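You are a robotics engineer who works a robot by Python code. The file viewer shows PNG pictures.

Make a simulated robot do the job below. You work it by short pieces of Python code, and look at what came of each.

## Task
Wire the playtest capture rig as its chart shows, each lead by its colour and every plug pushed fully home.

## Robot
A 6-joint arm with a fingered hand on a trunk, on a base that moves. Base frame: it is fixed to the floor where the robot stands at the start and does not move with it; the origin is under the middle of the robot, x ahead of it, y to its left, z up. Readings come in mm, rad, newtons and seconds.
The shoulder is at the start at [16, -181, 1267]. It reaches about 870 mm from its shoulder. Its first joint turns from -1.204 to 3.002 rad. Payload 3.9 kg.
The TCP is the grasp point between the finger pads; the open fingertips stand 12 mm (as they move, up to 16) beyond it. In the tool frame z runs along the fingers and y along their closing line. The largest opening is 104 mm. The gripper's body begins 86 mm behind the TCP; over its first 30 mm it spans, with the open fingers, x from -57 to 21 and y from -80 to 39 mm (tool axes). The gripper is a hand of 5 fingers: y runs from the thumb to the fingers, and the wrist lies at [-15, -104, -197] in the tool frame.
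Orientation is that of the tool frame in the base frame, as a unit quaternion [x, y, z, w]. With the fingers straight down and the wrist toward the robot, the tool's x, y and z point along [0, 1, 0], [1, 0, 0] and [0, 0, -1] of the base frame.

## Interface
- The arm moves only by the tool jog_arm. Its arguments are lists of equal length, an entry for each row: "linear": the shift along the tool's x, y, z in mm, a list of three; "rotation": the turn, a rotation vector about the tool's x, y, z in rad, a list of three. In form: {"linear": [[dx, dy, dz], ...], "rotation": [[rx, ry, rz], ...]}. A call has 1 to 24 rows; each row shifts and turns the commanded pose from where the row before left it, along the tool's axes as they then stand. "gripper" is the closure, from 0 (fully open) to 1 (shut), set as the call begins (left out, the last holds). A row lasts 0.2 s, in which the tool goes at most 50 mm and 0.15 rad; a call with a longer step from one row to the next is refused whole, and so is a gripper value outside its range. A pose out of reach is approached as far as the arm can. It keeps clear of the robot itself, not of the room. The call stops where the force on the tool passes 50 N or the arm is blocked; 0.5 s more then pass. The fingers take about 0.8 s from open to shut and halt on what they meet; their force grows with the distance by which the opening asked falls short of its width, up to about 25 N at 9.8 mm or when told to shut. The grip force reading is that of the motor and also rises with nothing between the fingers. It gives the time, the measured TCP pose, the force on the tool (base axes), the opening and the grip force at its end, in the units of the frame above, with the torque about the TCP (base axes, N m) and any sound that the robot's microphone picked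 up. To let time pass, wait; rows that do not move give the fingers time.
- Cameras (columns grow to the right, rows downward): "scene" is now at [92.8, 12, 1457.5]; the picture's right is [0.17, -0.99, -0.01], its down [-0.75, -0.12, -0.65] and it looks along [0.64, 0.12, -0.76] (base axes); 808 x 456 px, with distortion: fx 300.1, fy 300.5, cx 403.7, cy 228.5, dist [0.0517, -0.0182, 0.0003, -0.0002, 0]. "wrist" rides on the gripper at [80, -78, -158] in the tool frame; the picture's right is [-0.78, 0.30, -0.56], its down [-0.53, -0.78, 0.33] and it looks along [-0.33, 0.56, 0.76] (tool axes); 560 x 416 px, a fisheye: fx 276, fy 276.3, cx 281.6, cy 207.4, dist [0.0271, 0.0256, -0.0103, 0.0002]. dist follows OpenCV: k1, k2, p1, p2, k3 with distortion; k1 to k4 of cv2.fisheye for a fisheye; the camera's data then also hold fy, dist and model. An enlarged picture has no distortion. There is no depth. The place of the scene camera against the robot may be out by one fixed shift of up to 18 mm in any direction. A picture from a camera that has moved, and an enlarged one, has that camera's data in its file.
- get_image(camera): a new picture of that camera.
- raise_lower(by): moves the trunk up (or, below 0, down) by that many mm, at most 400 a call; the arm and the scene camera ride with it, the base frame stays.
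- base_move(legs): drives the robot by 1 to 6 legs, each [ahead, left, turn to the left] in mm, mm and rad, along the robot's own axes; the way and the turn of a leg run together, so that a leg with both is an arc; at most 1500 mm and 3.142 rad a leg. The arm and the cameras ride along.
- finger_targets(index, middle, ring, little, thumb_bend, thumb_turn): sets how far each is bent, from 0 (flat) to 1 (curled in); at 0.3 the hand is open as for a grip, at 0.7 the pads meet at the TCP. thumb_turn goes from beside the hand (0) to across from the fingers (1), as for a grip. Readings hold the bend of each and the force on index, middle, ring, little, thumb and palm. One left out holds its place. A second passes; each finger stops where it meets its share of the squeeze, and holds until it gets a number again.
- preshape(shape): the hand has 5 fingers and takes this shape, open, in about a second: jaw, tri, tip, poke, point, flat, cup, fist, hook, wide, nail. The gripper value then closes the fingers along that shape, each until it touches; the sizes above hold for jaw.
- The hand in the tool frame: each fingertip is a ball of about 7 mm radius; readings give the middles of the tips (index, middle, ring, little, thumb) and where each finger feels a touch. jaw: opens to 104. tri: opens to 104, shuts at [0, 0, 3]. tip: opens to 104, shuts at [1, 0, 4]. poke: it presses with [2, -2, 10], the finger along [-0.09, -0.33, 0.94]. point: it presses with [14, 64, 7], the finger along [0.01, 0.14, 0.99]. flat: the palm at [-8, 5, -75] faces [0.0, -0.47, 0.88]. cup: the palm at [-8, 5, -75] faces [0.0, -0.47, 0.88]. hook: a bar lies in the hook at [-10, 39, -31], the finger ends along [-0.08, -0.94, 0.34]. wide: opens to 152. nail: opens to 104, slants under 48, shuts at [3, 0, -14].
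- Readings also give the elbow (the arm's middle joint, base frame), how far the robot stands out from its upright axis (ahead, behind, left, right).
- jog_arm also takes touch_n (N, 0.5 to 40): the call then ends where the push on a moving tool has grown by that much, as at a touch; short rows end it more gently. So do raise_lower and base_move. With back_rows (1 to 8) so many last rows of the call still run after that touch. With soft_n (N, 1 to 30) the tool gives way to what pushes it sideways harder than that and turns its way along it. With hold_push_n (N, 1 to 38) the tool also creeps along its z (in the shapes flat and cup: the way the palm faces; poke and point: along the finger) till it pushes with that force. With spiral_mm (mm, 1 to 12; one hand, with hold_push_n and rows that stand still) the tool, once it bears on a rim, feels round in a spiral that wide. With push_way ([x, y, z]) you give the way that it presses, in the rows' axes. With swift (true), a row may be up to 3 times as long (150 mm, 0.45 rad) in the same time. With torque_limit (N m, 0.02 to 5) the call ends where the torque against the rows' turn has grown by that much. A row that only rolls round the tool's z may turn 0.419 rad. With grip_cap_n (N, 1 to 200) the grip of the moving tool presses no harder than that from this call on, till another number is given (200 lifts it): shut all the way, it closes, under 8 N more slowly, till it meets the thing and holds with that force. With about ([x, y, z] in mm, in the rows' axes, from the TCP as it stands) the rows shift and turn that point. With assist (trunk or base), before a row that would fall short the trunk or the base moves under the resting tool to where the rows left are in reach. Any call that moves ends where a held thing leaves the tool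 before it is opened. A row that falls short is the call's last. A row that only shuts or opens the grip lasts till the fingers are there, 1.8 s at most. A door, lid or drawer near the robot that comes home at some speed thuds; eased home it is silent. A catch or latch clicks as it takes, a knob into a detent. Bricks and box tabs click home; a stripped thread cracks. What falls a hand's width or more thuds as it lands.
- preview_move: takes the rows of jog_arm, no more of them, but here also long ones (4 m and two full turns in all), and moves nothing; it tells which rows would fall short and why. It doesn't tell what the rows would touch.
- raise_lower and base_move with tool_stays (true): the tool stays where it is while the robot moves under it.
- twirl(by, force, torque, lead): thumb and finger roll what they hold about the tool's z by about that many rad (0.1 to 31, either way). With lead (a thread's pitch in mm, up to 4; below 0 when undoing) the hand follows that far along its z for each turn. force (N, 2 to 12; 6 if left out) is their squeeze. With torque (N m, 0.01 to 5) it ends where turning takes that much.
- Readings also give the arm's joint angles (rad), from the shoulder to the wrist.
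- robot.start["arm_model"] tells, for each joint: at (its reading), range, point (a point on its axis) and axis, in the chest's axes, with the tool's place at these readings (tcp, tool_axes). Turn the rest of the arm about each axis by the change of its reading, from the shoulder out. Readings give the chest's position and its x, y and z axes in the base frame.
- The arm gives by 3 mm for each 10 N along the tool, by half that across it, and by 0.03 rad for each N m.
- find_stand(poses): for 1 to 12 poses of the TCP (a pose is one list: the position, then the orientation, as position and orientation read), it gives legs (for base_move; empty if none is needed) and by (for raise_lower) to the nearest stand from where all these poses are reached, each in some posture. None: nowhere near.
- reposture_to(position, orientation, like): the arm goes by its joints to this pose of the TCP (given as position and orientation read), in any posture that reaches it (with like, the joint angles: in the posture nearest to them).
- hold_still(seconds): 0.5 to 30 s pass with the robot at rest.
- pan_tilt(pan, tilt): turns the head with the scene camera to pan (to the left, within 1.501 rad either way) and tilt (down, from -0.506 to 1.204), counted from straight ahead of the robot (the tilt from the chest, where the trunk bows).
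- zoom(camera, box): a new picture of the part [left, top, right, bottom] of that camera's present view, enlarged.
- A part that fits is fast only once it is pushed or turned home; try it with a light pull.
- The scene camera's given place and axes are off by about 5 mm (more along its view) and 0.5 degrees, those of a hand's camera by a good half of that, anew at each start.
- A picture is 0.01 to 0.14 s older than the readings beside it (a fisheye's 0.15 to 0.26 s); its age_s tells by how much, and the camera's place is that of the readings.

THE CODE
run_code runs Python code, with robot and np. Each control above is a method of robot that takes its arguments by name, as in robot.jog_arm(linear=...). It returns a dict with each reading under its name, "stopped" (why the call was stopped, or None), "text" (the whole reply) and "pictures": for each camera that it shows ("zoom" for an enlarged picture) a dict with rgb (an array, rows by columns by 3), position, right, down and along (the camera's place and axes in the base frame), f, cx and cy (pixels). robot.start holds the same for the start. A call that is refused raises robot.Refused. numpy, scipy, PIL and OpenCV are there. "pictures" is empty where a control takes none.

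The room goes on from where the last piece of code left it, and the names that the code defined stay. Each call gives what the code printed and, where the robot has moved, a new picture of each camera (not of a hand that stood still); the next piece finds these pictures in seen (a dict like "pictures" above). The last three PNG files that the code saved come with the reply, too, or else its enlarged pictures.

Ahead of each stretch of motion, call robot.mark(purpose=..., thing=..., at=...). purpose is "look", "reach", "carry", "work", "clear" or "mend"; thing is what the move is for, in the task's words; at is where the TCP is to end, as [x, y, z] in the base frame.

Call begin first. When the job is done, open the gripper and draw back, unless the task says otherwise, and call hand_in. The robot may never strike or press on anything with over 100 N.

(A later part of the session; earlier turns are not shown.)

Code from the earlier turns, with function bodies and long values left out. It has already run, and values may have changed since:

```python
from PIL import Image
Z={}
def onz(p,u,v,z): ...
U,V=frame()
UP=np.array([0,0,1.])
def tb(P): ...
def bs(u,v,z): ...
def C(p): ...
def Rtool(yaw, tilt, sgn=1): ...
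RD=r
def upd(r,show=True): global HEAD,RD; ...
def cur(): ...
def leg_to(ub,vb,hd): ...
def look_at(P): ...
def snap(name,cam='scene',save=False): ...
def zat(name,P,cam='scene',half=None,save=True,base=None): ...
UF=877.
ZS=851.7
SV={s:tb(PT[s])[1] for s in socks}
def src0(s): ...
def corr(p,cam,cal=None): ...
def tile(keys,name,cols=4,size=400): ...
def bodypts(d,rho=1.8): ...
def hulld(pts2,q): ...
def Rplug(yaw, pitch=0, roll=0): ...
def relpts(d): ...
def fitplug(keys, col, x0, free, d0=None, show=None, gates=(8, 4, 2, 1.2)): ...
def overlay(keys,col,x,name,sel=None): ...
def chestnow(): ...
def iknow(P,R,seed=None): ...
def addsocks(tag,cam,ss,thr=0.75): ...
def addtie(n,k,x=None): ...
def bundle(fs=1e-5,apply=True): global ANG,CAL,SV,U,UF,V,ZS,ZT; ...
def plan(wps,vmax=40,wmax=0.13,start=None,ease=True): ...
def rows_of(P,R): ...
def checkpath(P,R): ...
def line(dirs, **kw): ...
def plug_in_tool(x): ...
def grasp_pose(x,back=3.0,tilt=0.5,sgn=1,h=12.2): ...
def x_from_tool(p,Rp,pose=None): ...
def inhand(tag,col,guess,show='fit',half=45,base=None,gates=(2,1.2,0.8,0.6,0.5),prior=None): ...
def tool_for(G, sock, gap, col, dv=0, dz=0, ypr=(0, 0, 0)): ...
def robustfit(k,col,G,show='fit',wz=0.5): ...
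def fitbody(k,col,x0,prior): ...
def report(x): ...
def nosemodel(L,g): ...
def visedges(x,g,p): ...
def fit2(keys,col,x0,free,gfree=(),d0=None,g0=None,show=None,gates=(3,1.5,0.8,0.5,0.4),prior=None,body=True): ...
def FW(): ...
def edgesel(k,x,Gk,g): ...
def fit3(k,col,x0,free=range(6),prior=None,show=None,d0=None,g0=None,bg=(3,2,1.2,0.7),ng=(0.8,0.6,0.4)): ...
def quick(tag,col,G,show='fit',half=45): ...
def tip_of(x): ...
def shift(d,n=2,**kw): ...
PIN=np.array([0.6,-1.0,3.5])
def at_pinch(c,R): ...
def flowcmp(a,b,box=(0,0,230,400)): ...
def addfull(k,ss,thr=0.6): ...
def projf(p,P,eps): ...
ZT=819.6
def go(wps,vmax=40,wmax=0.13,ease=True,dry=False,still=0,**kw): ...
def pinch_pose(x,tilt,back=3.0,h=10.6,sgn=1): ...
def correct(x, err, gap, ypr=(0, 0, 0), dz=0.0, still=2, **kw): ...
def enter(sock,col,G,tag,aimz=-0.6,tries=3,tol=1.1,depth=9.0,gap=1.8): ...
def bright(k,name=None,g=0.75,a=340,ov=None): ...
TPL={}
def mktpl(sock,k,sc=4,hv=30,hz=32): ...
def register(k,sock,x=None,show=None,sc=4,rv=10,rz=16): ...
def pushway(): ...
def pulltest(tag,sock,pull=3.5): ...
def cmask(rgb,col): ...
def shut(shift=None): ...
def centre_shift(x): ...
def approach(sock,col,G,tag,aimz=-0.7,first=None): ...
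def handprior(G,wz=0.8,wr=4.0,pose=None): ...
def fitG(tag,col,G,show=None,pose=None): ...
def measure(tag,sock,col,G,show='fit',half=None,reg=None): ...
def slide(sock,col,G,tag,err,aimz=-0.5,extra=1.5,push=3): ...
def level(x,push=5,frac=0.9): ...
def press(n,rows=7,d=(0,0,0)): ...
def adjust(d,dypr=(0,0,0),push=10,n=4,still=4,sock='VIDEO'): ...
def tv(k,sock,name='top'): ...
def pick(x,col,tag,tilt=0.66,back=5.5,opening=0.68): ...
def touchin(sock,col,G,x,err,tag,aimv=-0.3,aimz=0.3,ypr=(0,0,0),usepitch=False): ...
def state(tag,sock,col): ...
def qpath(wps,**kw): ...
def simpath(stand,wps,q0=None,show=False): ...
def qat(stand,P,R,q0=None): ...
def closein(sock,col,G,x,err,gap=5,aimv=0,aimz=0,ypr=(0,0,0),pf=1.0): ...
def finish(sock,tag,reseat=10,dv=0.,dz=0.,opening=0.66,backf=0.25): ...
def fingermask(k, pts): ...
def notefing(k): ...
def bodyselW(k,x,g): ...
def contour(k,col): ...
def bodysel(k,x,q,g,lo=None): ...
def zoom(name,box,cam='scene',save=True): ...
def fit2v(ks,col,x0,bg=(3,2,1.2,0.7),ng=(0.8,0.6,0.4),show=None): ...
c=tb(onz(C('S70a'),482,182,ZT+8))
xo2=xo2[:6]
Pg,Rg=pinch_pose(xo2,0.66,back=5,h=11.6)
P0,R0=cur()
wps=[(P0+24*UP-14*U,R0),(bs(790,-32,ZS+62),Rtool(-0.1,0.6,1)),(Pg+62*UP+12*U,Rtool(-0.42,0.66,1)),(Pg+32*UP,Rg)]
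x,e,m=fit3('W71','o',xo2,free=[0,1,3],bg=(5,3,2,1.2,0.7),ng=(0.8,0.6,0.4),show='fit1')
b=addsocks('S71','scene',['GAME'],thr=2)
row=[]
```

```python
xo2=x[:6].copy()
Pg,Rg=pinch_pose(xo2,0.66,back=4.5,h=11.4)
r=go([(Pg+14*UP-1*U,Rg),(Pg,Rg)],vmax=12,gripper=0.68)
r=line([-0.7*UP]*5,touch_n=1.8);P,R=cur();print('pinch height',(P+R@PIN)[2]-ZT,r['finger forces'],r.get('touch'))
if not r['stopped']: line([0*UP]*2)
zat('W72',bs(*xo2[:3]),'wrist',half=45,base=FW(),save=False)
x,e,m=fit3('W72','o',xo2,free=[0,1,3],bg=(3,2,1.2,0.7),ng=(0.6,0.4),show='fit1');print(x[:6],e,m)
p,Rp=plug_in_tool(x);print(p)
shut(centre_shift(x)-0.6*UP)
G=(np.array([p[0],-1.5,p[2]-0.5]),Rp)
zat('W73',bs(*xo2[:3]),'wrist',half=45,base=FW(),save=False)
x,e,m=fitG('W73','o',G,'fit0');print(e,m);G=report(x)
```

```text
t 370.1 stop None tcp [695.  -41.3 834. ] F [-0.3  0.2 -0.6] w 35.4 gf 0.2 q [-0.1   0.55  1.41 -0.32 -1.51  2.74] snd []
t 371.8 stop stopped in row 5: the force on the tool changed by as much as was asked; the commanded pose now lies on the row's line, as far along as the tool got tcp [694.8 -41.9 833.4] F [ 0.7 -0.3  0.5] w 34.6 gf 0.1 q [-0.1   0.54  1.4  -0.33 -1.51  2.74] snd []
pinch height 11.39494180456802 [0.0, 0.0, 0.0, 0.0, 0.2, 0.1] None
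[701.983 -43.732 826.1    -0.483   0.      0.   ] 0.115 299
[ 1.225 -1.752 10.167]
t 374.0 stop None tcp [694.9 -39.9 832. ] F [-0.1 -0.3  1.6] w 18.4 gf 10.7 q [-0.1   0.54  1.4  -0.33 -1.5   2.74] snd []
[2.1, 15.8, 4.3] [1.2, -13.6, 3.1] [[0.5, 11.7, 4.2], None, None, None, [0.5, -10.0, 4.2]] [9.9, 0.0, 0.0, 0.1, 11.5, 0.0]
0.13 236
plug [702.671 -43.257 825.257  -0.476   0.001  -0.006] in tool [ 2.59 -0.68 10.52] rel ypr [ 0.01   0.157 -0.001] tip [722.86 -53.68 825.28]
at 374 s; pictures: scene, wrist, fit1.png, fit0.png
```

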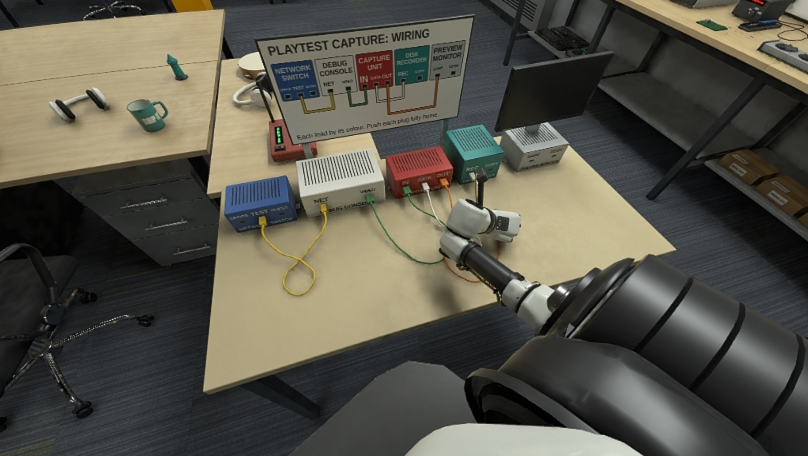

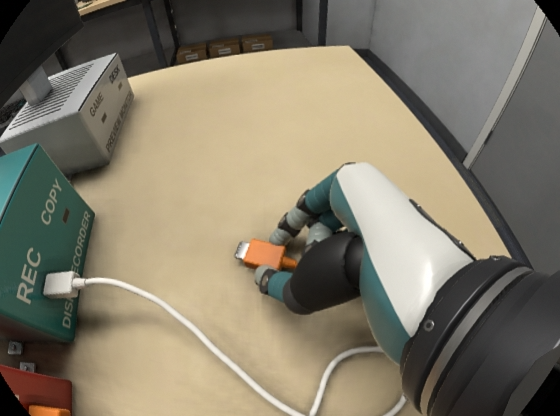

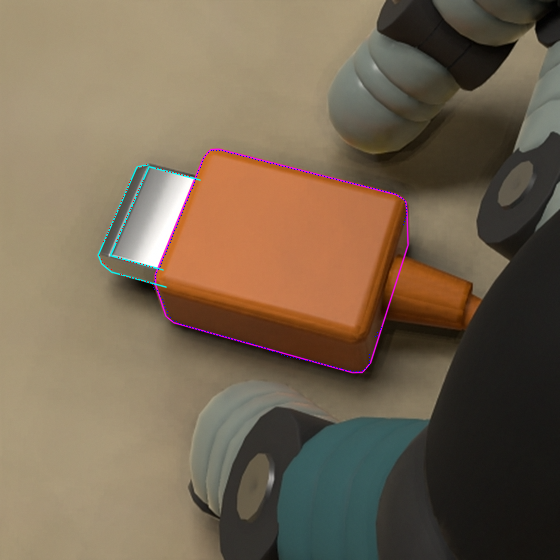

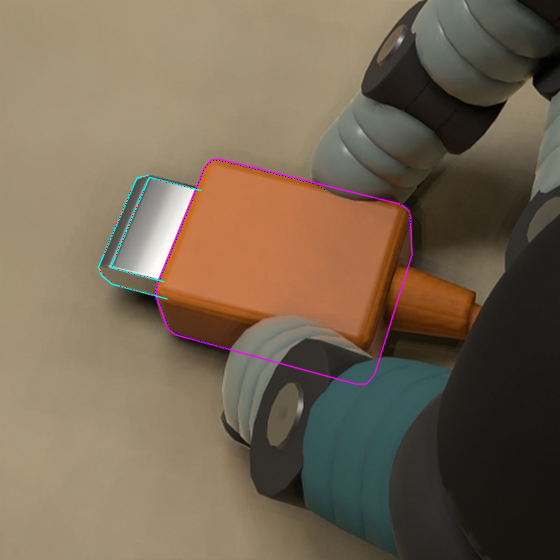

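```python
P,R=cur()
Pt,Rt=tool_for(G,'GAME',14,'o',ypr=(0,-0.02,0))
robot.mark(purpose='carry',thing='orange plug o2 to GAME',at=Pt.tolist())
r=go([(P+22*UP+2*U,R),(bs(715,-48,ZT+75),Rtool(-0.42,0.66,1))],vmax=24)
assert not r['stopped']
r=upd(robot.base_move(legs=[leg_to(172,225,0.405)]))
assert not r['stopped']
r=go([(Pt-35*U+8*UP+4*V,Rplug(-0.12)@Rplug(0).T@Rt),(Pt,Rt)],vmax=24,wmax=0.11,still=2)
assert not r['stopped']
G,x,err=measure('M1','GAME','o',G,'fit1',reg=None)
if abs(err[1])<6 and abs(err[2])<8 and err[0]<-7 and np.abs(x[3:6]).max()<0.25:
    r=closein('GAME','o',G,x,err,gap=3.0,aimv=0,aimz=0.5,ypr=(0,0,0),pf=0.6)
    G,x,err=measure('M2','GAME','o',G,'fit0',reg='reg')
```

```text
t 375.2 stop None tcp [715.8 -48.7 893. ] F [-0.1 -1.  -0.4] w 19.4 gf 11.1 q [-0.13  0.68  1.57 -0.2  -1.59  2.67] snd []
t 377.8 stop None tcp [ 713.8 -219.9  892.5] F [-0.1 -0.3 -1.3] w 19.2 gf 11.5 q [-0.13  0.68  1.57 -0.2  -1.59  2.67] snd []
t 379.9 stop None tcp [ 820.4 -232.3  868.6] F [ 0.2 -0.   0.5] w 18.1 gf 10.7 q [ 0.09  0.68  1.16 -0.19 -1.03  2.3 ] snd []
0.181 198 plug [ 829.329 -233.012  862.189   -0.128    0.051    0.051] in tool [ 3.36  0.66 10.46] rel ypr [-0.119  0.085  0.031] tip [ 851.84 -235.92  863.34]
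face 0.87 dv,dz -1.42 -1.08  at ZS: du,dv [-0.44 -0.94] TIP - SOCKET [-13.46  -1.12   2.43] ypr [-0.128  0.051  0.051] grip 10.7
t 381.4 stop None tcp [ 831.7 -235.5  868.6] F [ 0.  -0.3  0. ] w 18.6 gf 11.4 q [ 0.1   0.7   1.12 -0.19 -0.93  2.18] snd []
0.131 188 plug [ 839.936 -233.877  861.243    0.052   -0.001   -0.037] in tool [ 2.68 -0.95 10.76] rel ypr [-0.068  0.109  0.002] tip [ 862.63 -232.71  861.23]
face 0.75 dv,dz 0.74 0.84  at ZS: du,dv [0.32 0.36] TIP - SOCKET [-3.42  0.79  0.32] ypr [ 0.052 -0.001 -0.037] grip 11.4
at 381 s; pictures: scene, wrist, fit1.png, fit0.png, reg.png
```

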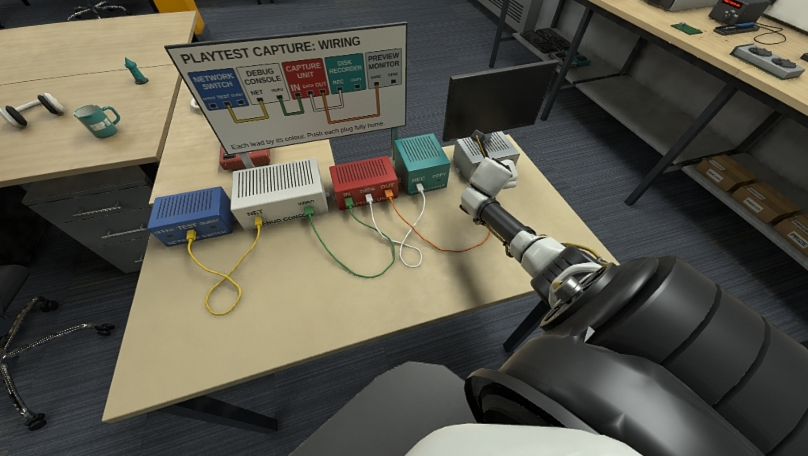

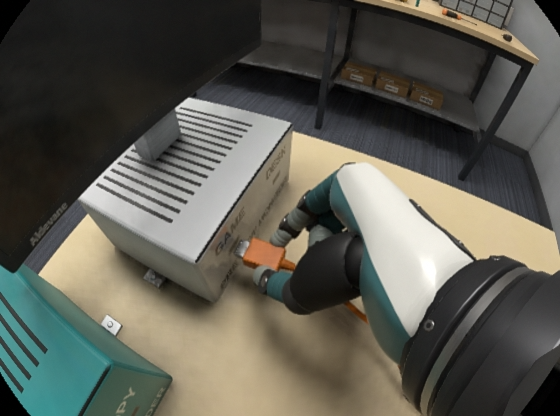

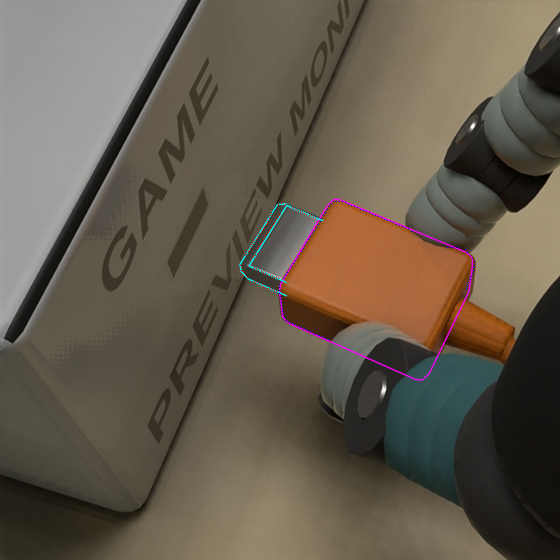

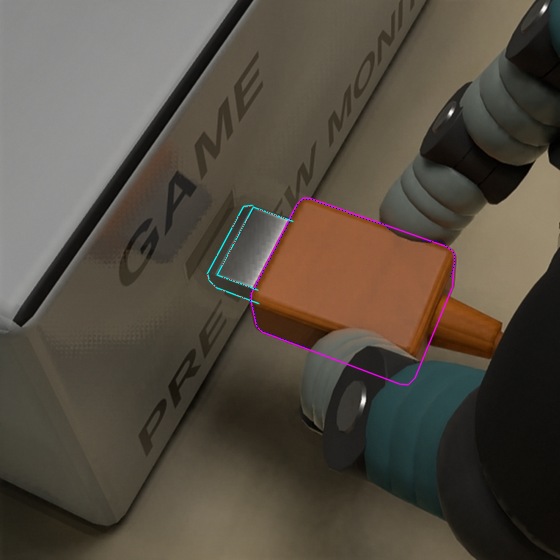

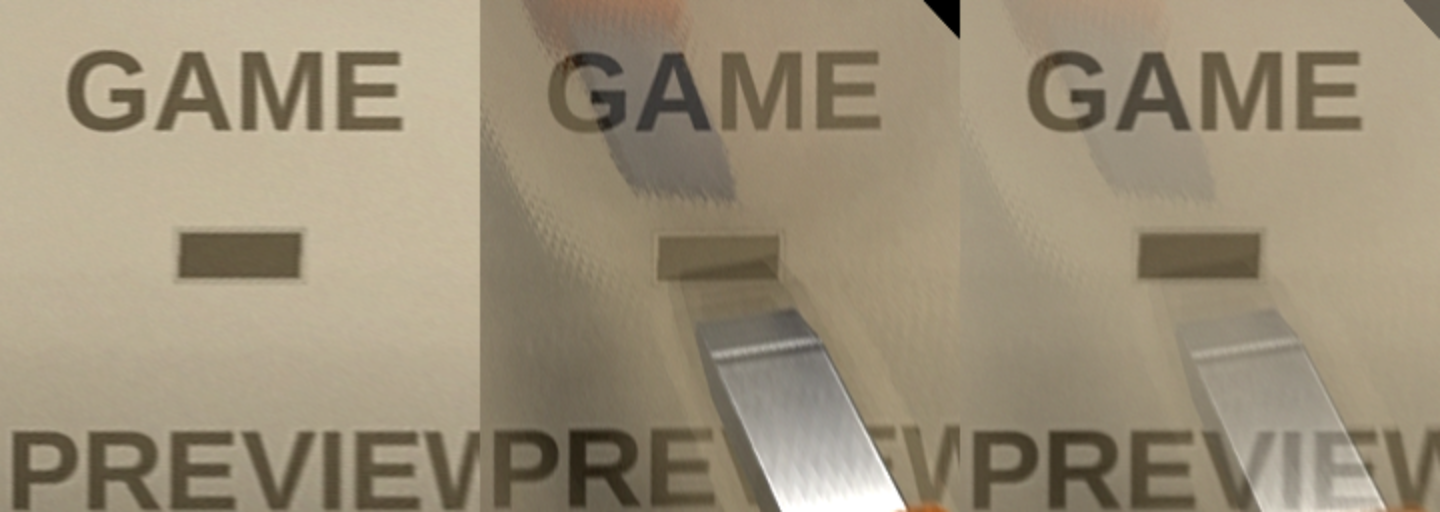

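```python
G1,x,err=touchin('GAME','o',G,x,np.array([-3.4,0.7,-0.3]),'M3',aimv=-0.1,aimz=0.2,ypr=(0.0,0,-0.02),usepitch=True)
```

```text
t 383.9 stop stopped in row 10: the force on the tool changed by as much as was asked; the commanded pose now lies on the row's line, as far along as the tool got tcp [ 836.9 -236.6  868. ] F [-1.3 -1.3 -0.4] w 18.2 gf 16.0 q [ 0.16  0.68  1.07 -0.19 -0.96  2.18] snd []
0.147 208 plug [ 845.639 -236.543  860.885    0.075   -0.022   -0.056] in tool [ 3.12  0.38 10.8 ] rel ypr [ 0.007  0.124 -0.029] tip [ 868.29 -234.84  860.37]
face 0.6 dv,dz 0.08 3.57  at ZS: du,dv [ 1.14 -1.51] TIP - SOCKET [ 1.42  0.52 -0.53] ypr [ 0.075 -0.022 -0.056] grip 16.0
at 384 s; pictures: scene, wrist, fit0.png, reg.png
```

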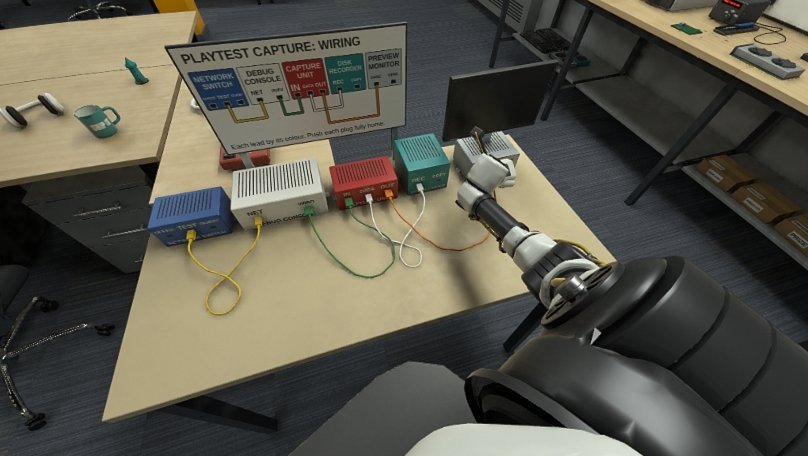

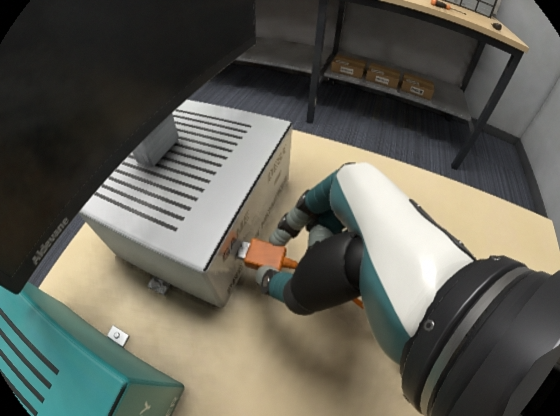

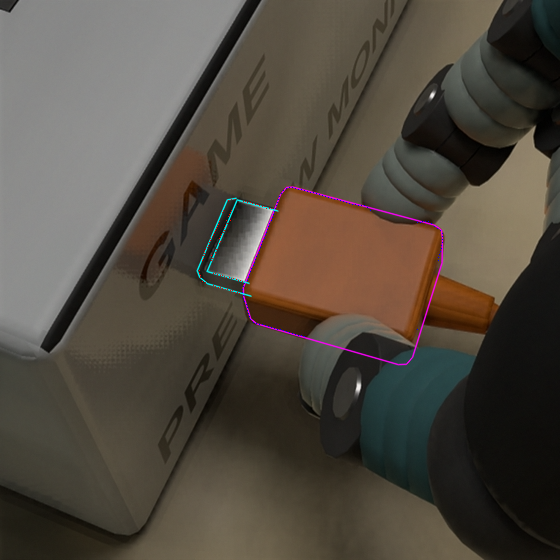

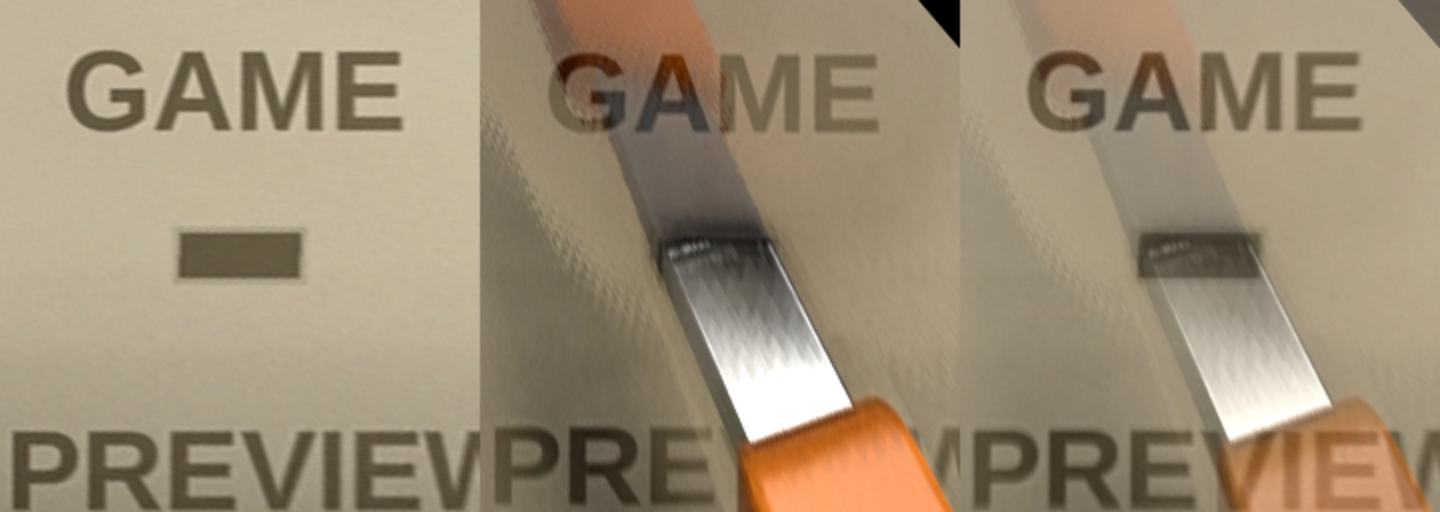

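```python
r=adjust((0,2.8,-0.4),push=7,n=3,still=3,sock='GAME')
state('M4','GAME','o')
```

```text
t 385.5 stop None tcp [ 838.2 -235.3  866.1] F [-6.6 -1.5  1.1] w 16.3 gf 25.0 q [ 0.18  0.67  1.05 -0.2  -0.96  2.17] snd []
moved [ 1.2  1.3 -1.9] meanF [-5.6 -1.9  0.7] torque [-0.01 -0.03 -0.05]
[1.1, 16.2, 4.1] [0.4, -14.0, 2.1] [23.1, 0.0, 0.1, 0.1, 21.6, 0.0]
at 386 s; pictures: scene, wrist, top.png
```

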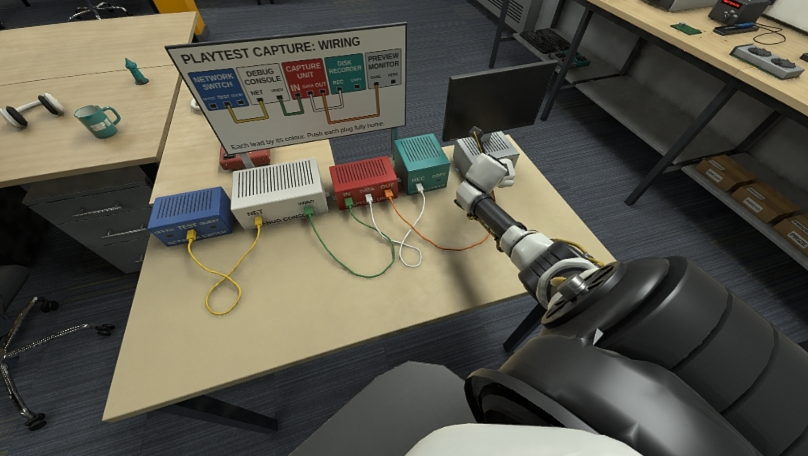

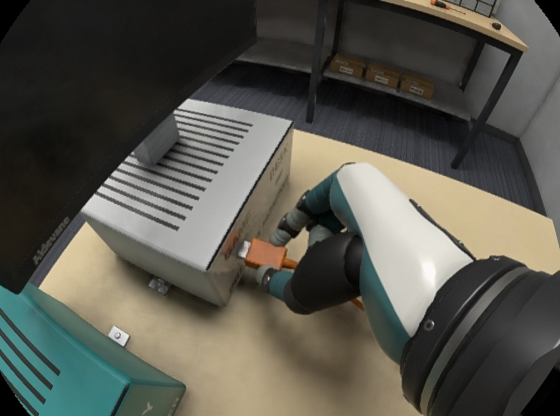

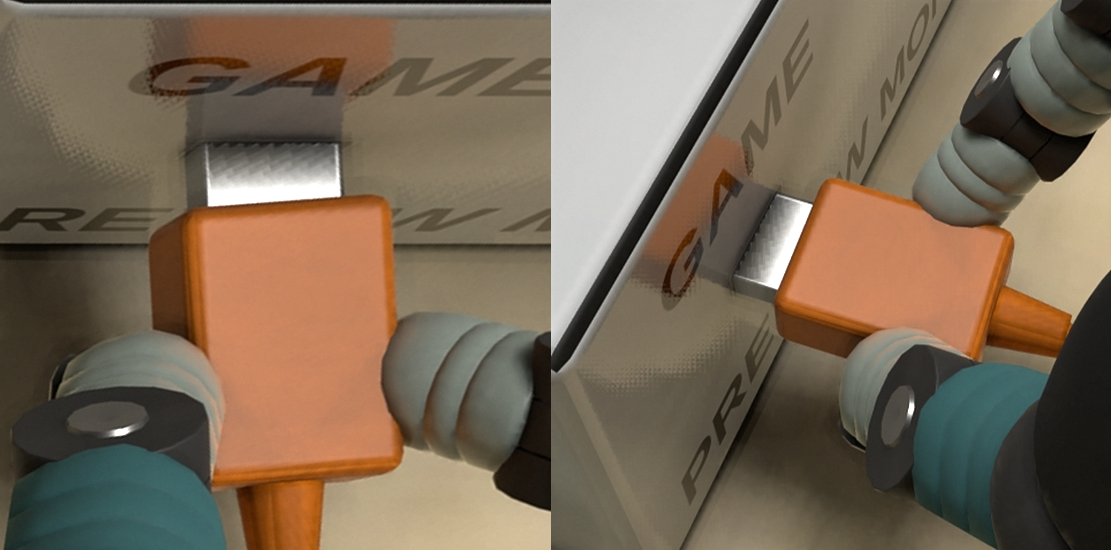

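```python
r=press(19,rows=9,d=(0,3.0,0.3))
state('M5','GAME','o')
```

```text
t 387.5 stop None tcp [ 845.6 -233.7  867.4] F [-17.2  -2.1   2.4] w 16.8 gf 25.1 q [ 0.24  0.65  0.99 -0.22 -0.94  2.15] snd ['heard: snap']
moved [7.5 1.5 1.3] meanF [-13.   -2.6   1.2] torque [-0.   -0.01 -0.13]
[0.1, 16.0, 3.6] [1.3, -14.8, 2.3] [25.5, 0.0, 0.0, 0.0, 23.7, 0.1]
at 388 s; pictures: scene, wrist, top.png
```

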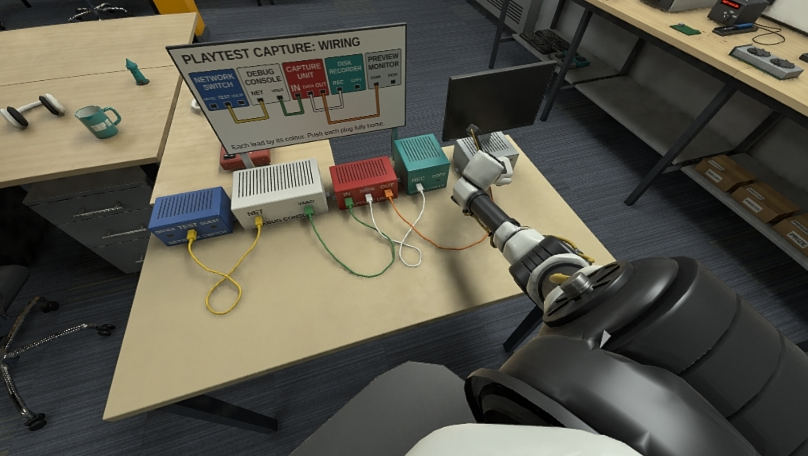

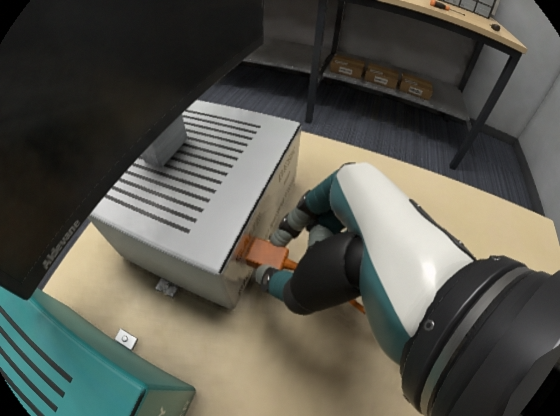

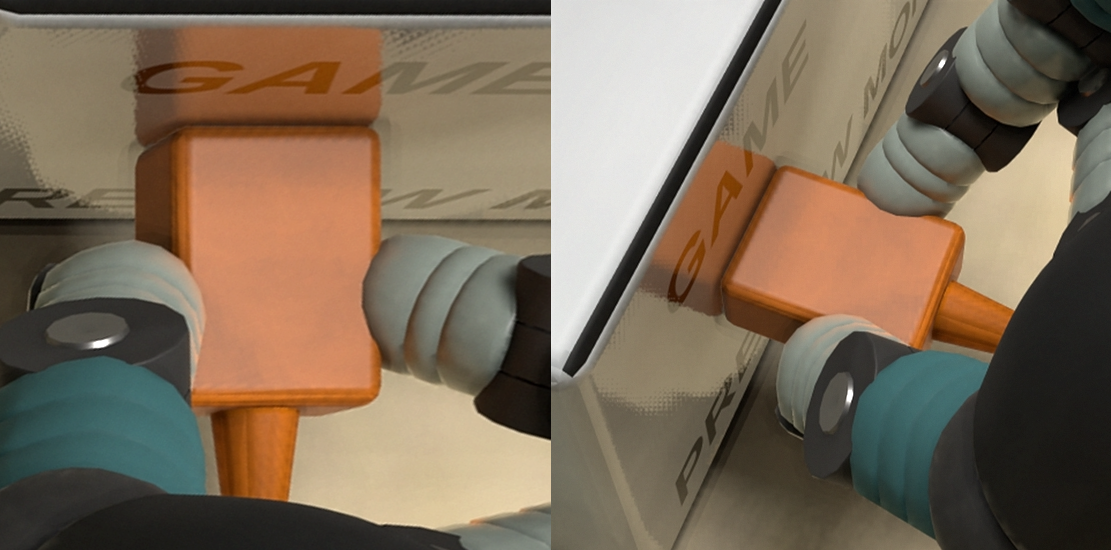

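```python
finish('GAME','M6',reseat=11,backf=0.5,opening=0.62,dv=-0.5)
```

```text
t 389.2 stop None tcp [ 841.8 -232.2  867.3] F [ 4.1 -2.9 -1.1] w 17.2 gf 24.6 q [ 0.18  0.66  1.06 -0.21 -0.96  2.18] snd []
moved [-3.8  1.5 -0.1] mean F [ 0.7 -4.1 -1. ]
t 390.4 stop None tcp [ 845.7 -233.3  867.9] F [-10.1  -2.5   1.3] w 17.2 gf 24.8 q [ 0.22  0.66  1.   -0.22 -0.94  2.16] snd []
moved [ 3.9 -1.1  0.6] meanF [-8.4 -3.   0.7] torque [ 0.04 -0.01 -0.13]
t 391.7 stop None tcp [ 847.3 -232.3  868.2] F [ 0.2 -0.  -0.6] w 39.8 gf 0.1 q [ 0.21  0.66  1.02 -0.21 -0.94  2.17] snd []
at 392 s; pictures: scene, wrist, top.png
```

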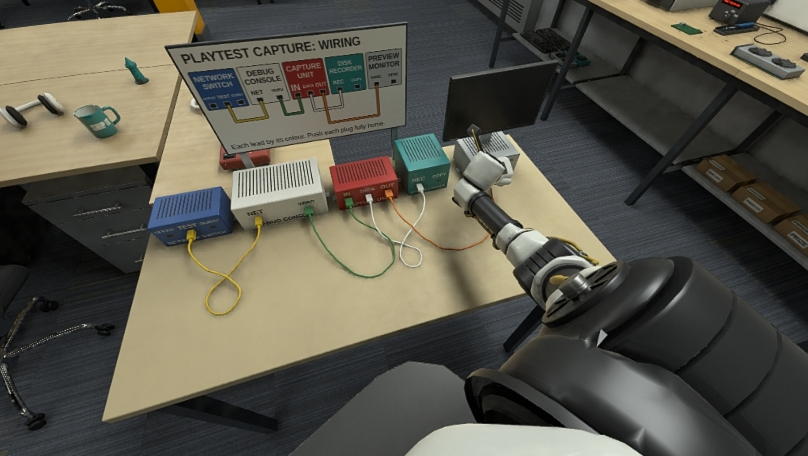

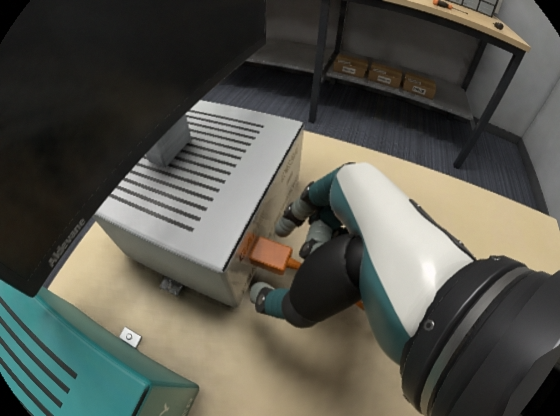

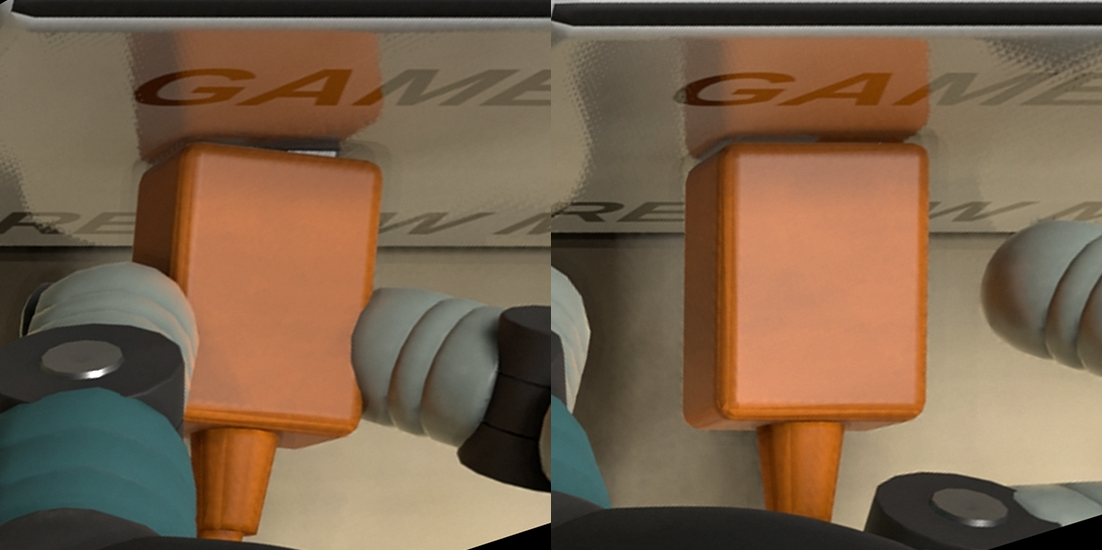

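```python
P,R=cur()
cands=[bs(720,-225,ZT+160),bs(730,-200,ZT+150),bs(750,-200,ZT+140)]
for E in cands:
    res=simpath((172,225,0.405,50),[(P,R),(P+24*UP-14*U,R),(bs(800,-230,ZS+70),R),(E,R)]);print(tb(E),res)
    if res[0]>0.1 and res[2]<1.15: break
robot.mark(purpose='clear',thing='wired capture rig',at=E.tolist())
r=go([(P+26*UP-15*U,R)],vmax=26,gripper=0.62,ease=False)
r=go([(bs(800,-230,ZS+70),R),(E,R)],vmax=36,gripper=0.0,still=2)
b=snap('S80')
for s in ['TEST','NET','VIDEO','IN','DATA','OUT','REC','GAME']:
    zat('F_'+s,bs(UF-10,SV[s],ZS+4),'scene',half=26,base=b,save=False)
tile(['F_'+s for s in ['TEST','NET','VIDEO','IN','DATA','OUT','REC','GAME']],'final',cols=4,size=380)
zoom('chart',[160,15,420,161])
zoom('all',[140,115,540,341])
```

```text
[ 720.  -225.   979.6] (-1, np.float64(0.57), np.float64(1.74), np.float64(0.93))
[ 730.  -200.   969.6] (-1, np.float64(0.44), np.float64(1.64), np.float64(0.93))
[ 750.  -200.   959.6] (np.float64(0.33), np.float64(0.22), np.float64(1.17), np.float64(0.93))
t 392.7 stop None tcp [ 831.9 -231.3  893.8] F [-0.3 -0.   0.3] w 39.6 gf 0.1 q [ 0.1   0.73  1.21 -0.13 -1.05  2.18] snd []
t 394.3 stop None tcp [ 747.3 -201.8  962. ] F [-0.6 -0.3  1. ] w 97.6 gf 0.1 q [-0.49  1.18  1.84  0.15 -1.32  2.68] snd []
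at 400 s; pictures: scene, wrist, final.png, chart.png, all.png
```

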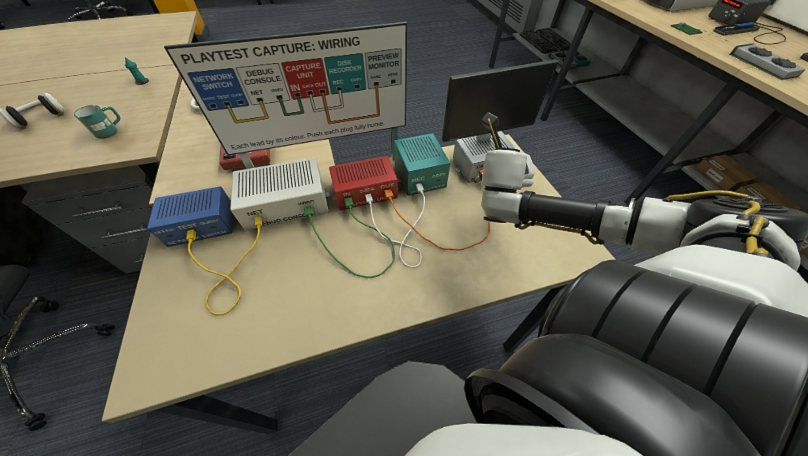

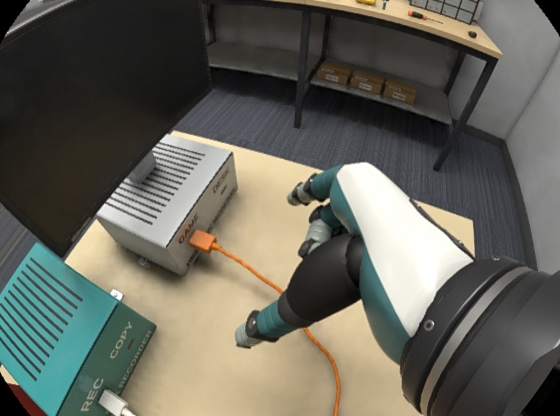

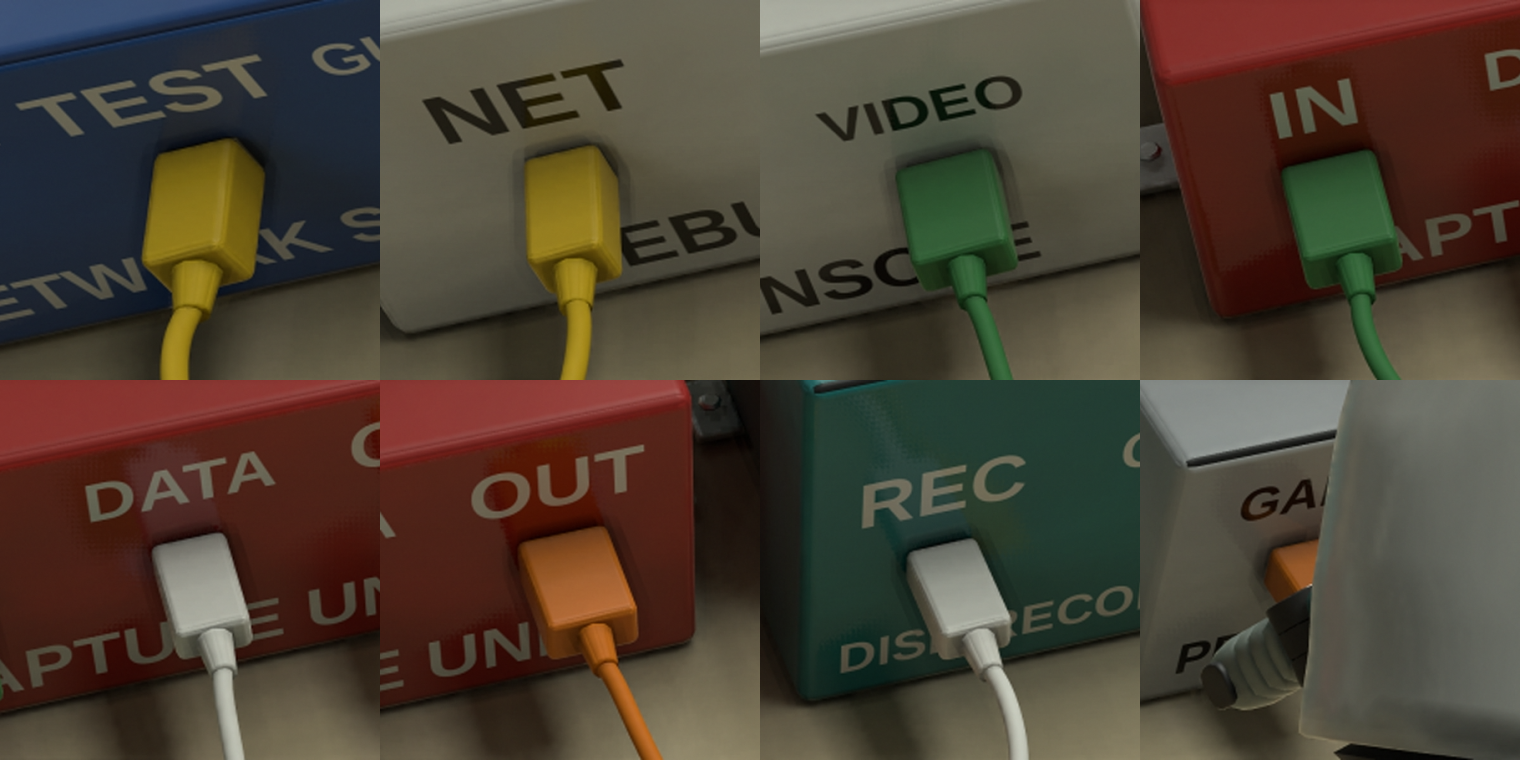

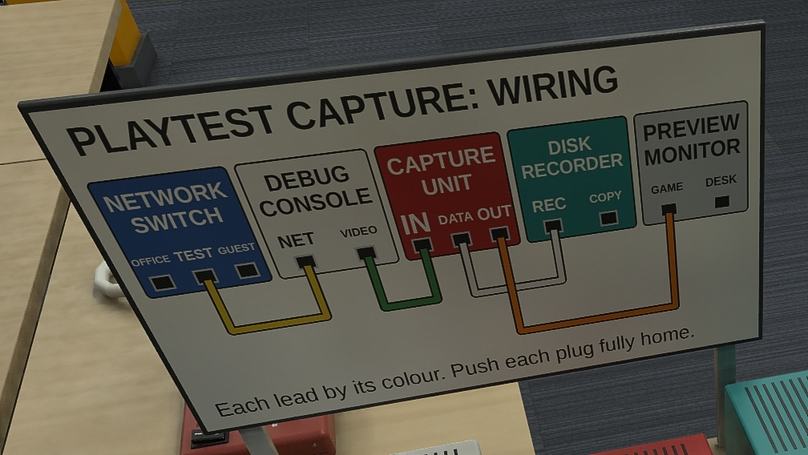

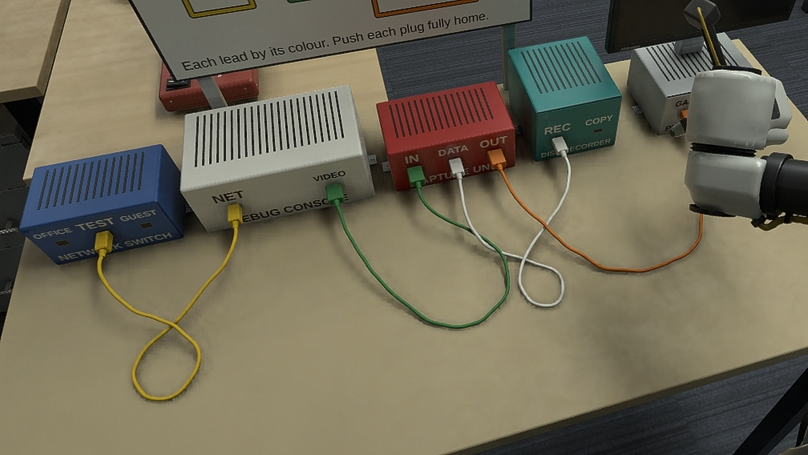

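```python
zat('F_G',bs(UF-10,SV['GAME'],ZS),'wrist',half=42,base=FW())
print(RD['finger forces'],tb(RD['wrist_force']).round(1),RD['width'])
```

```text
[0.0, 0.0, 0.1, 0.0, 0.0, 0.0] [-0.6 -0.3  1. ] 97.6
at 402 s; pictures: F_G.png
```

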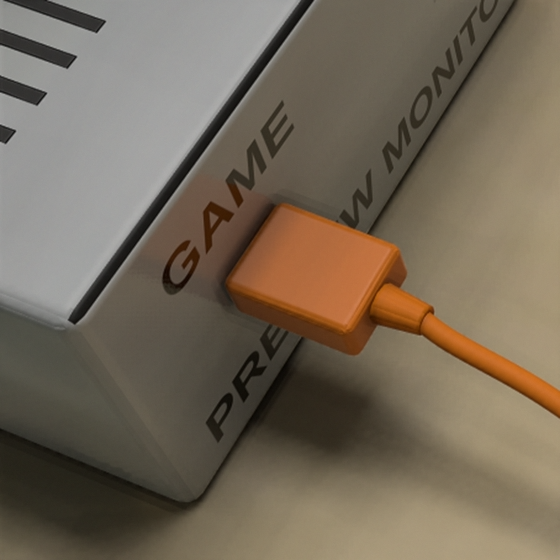

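Request:
hand_in()

```text
Handed in.
```

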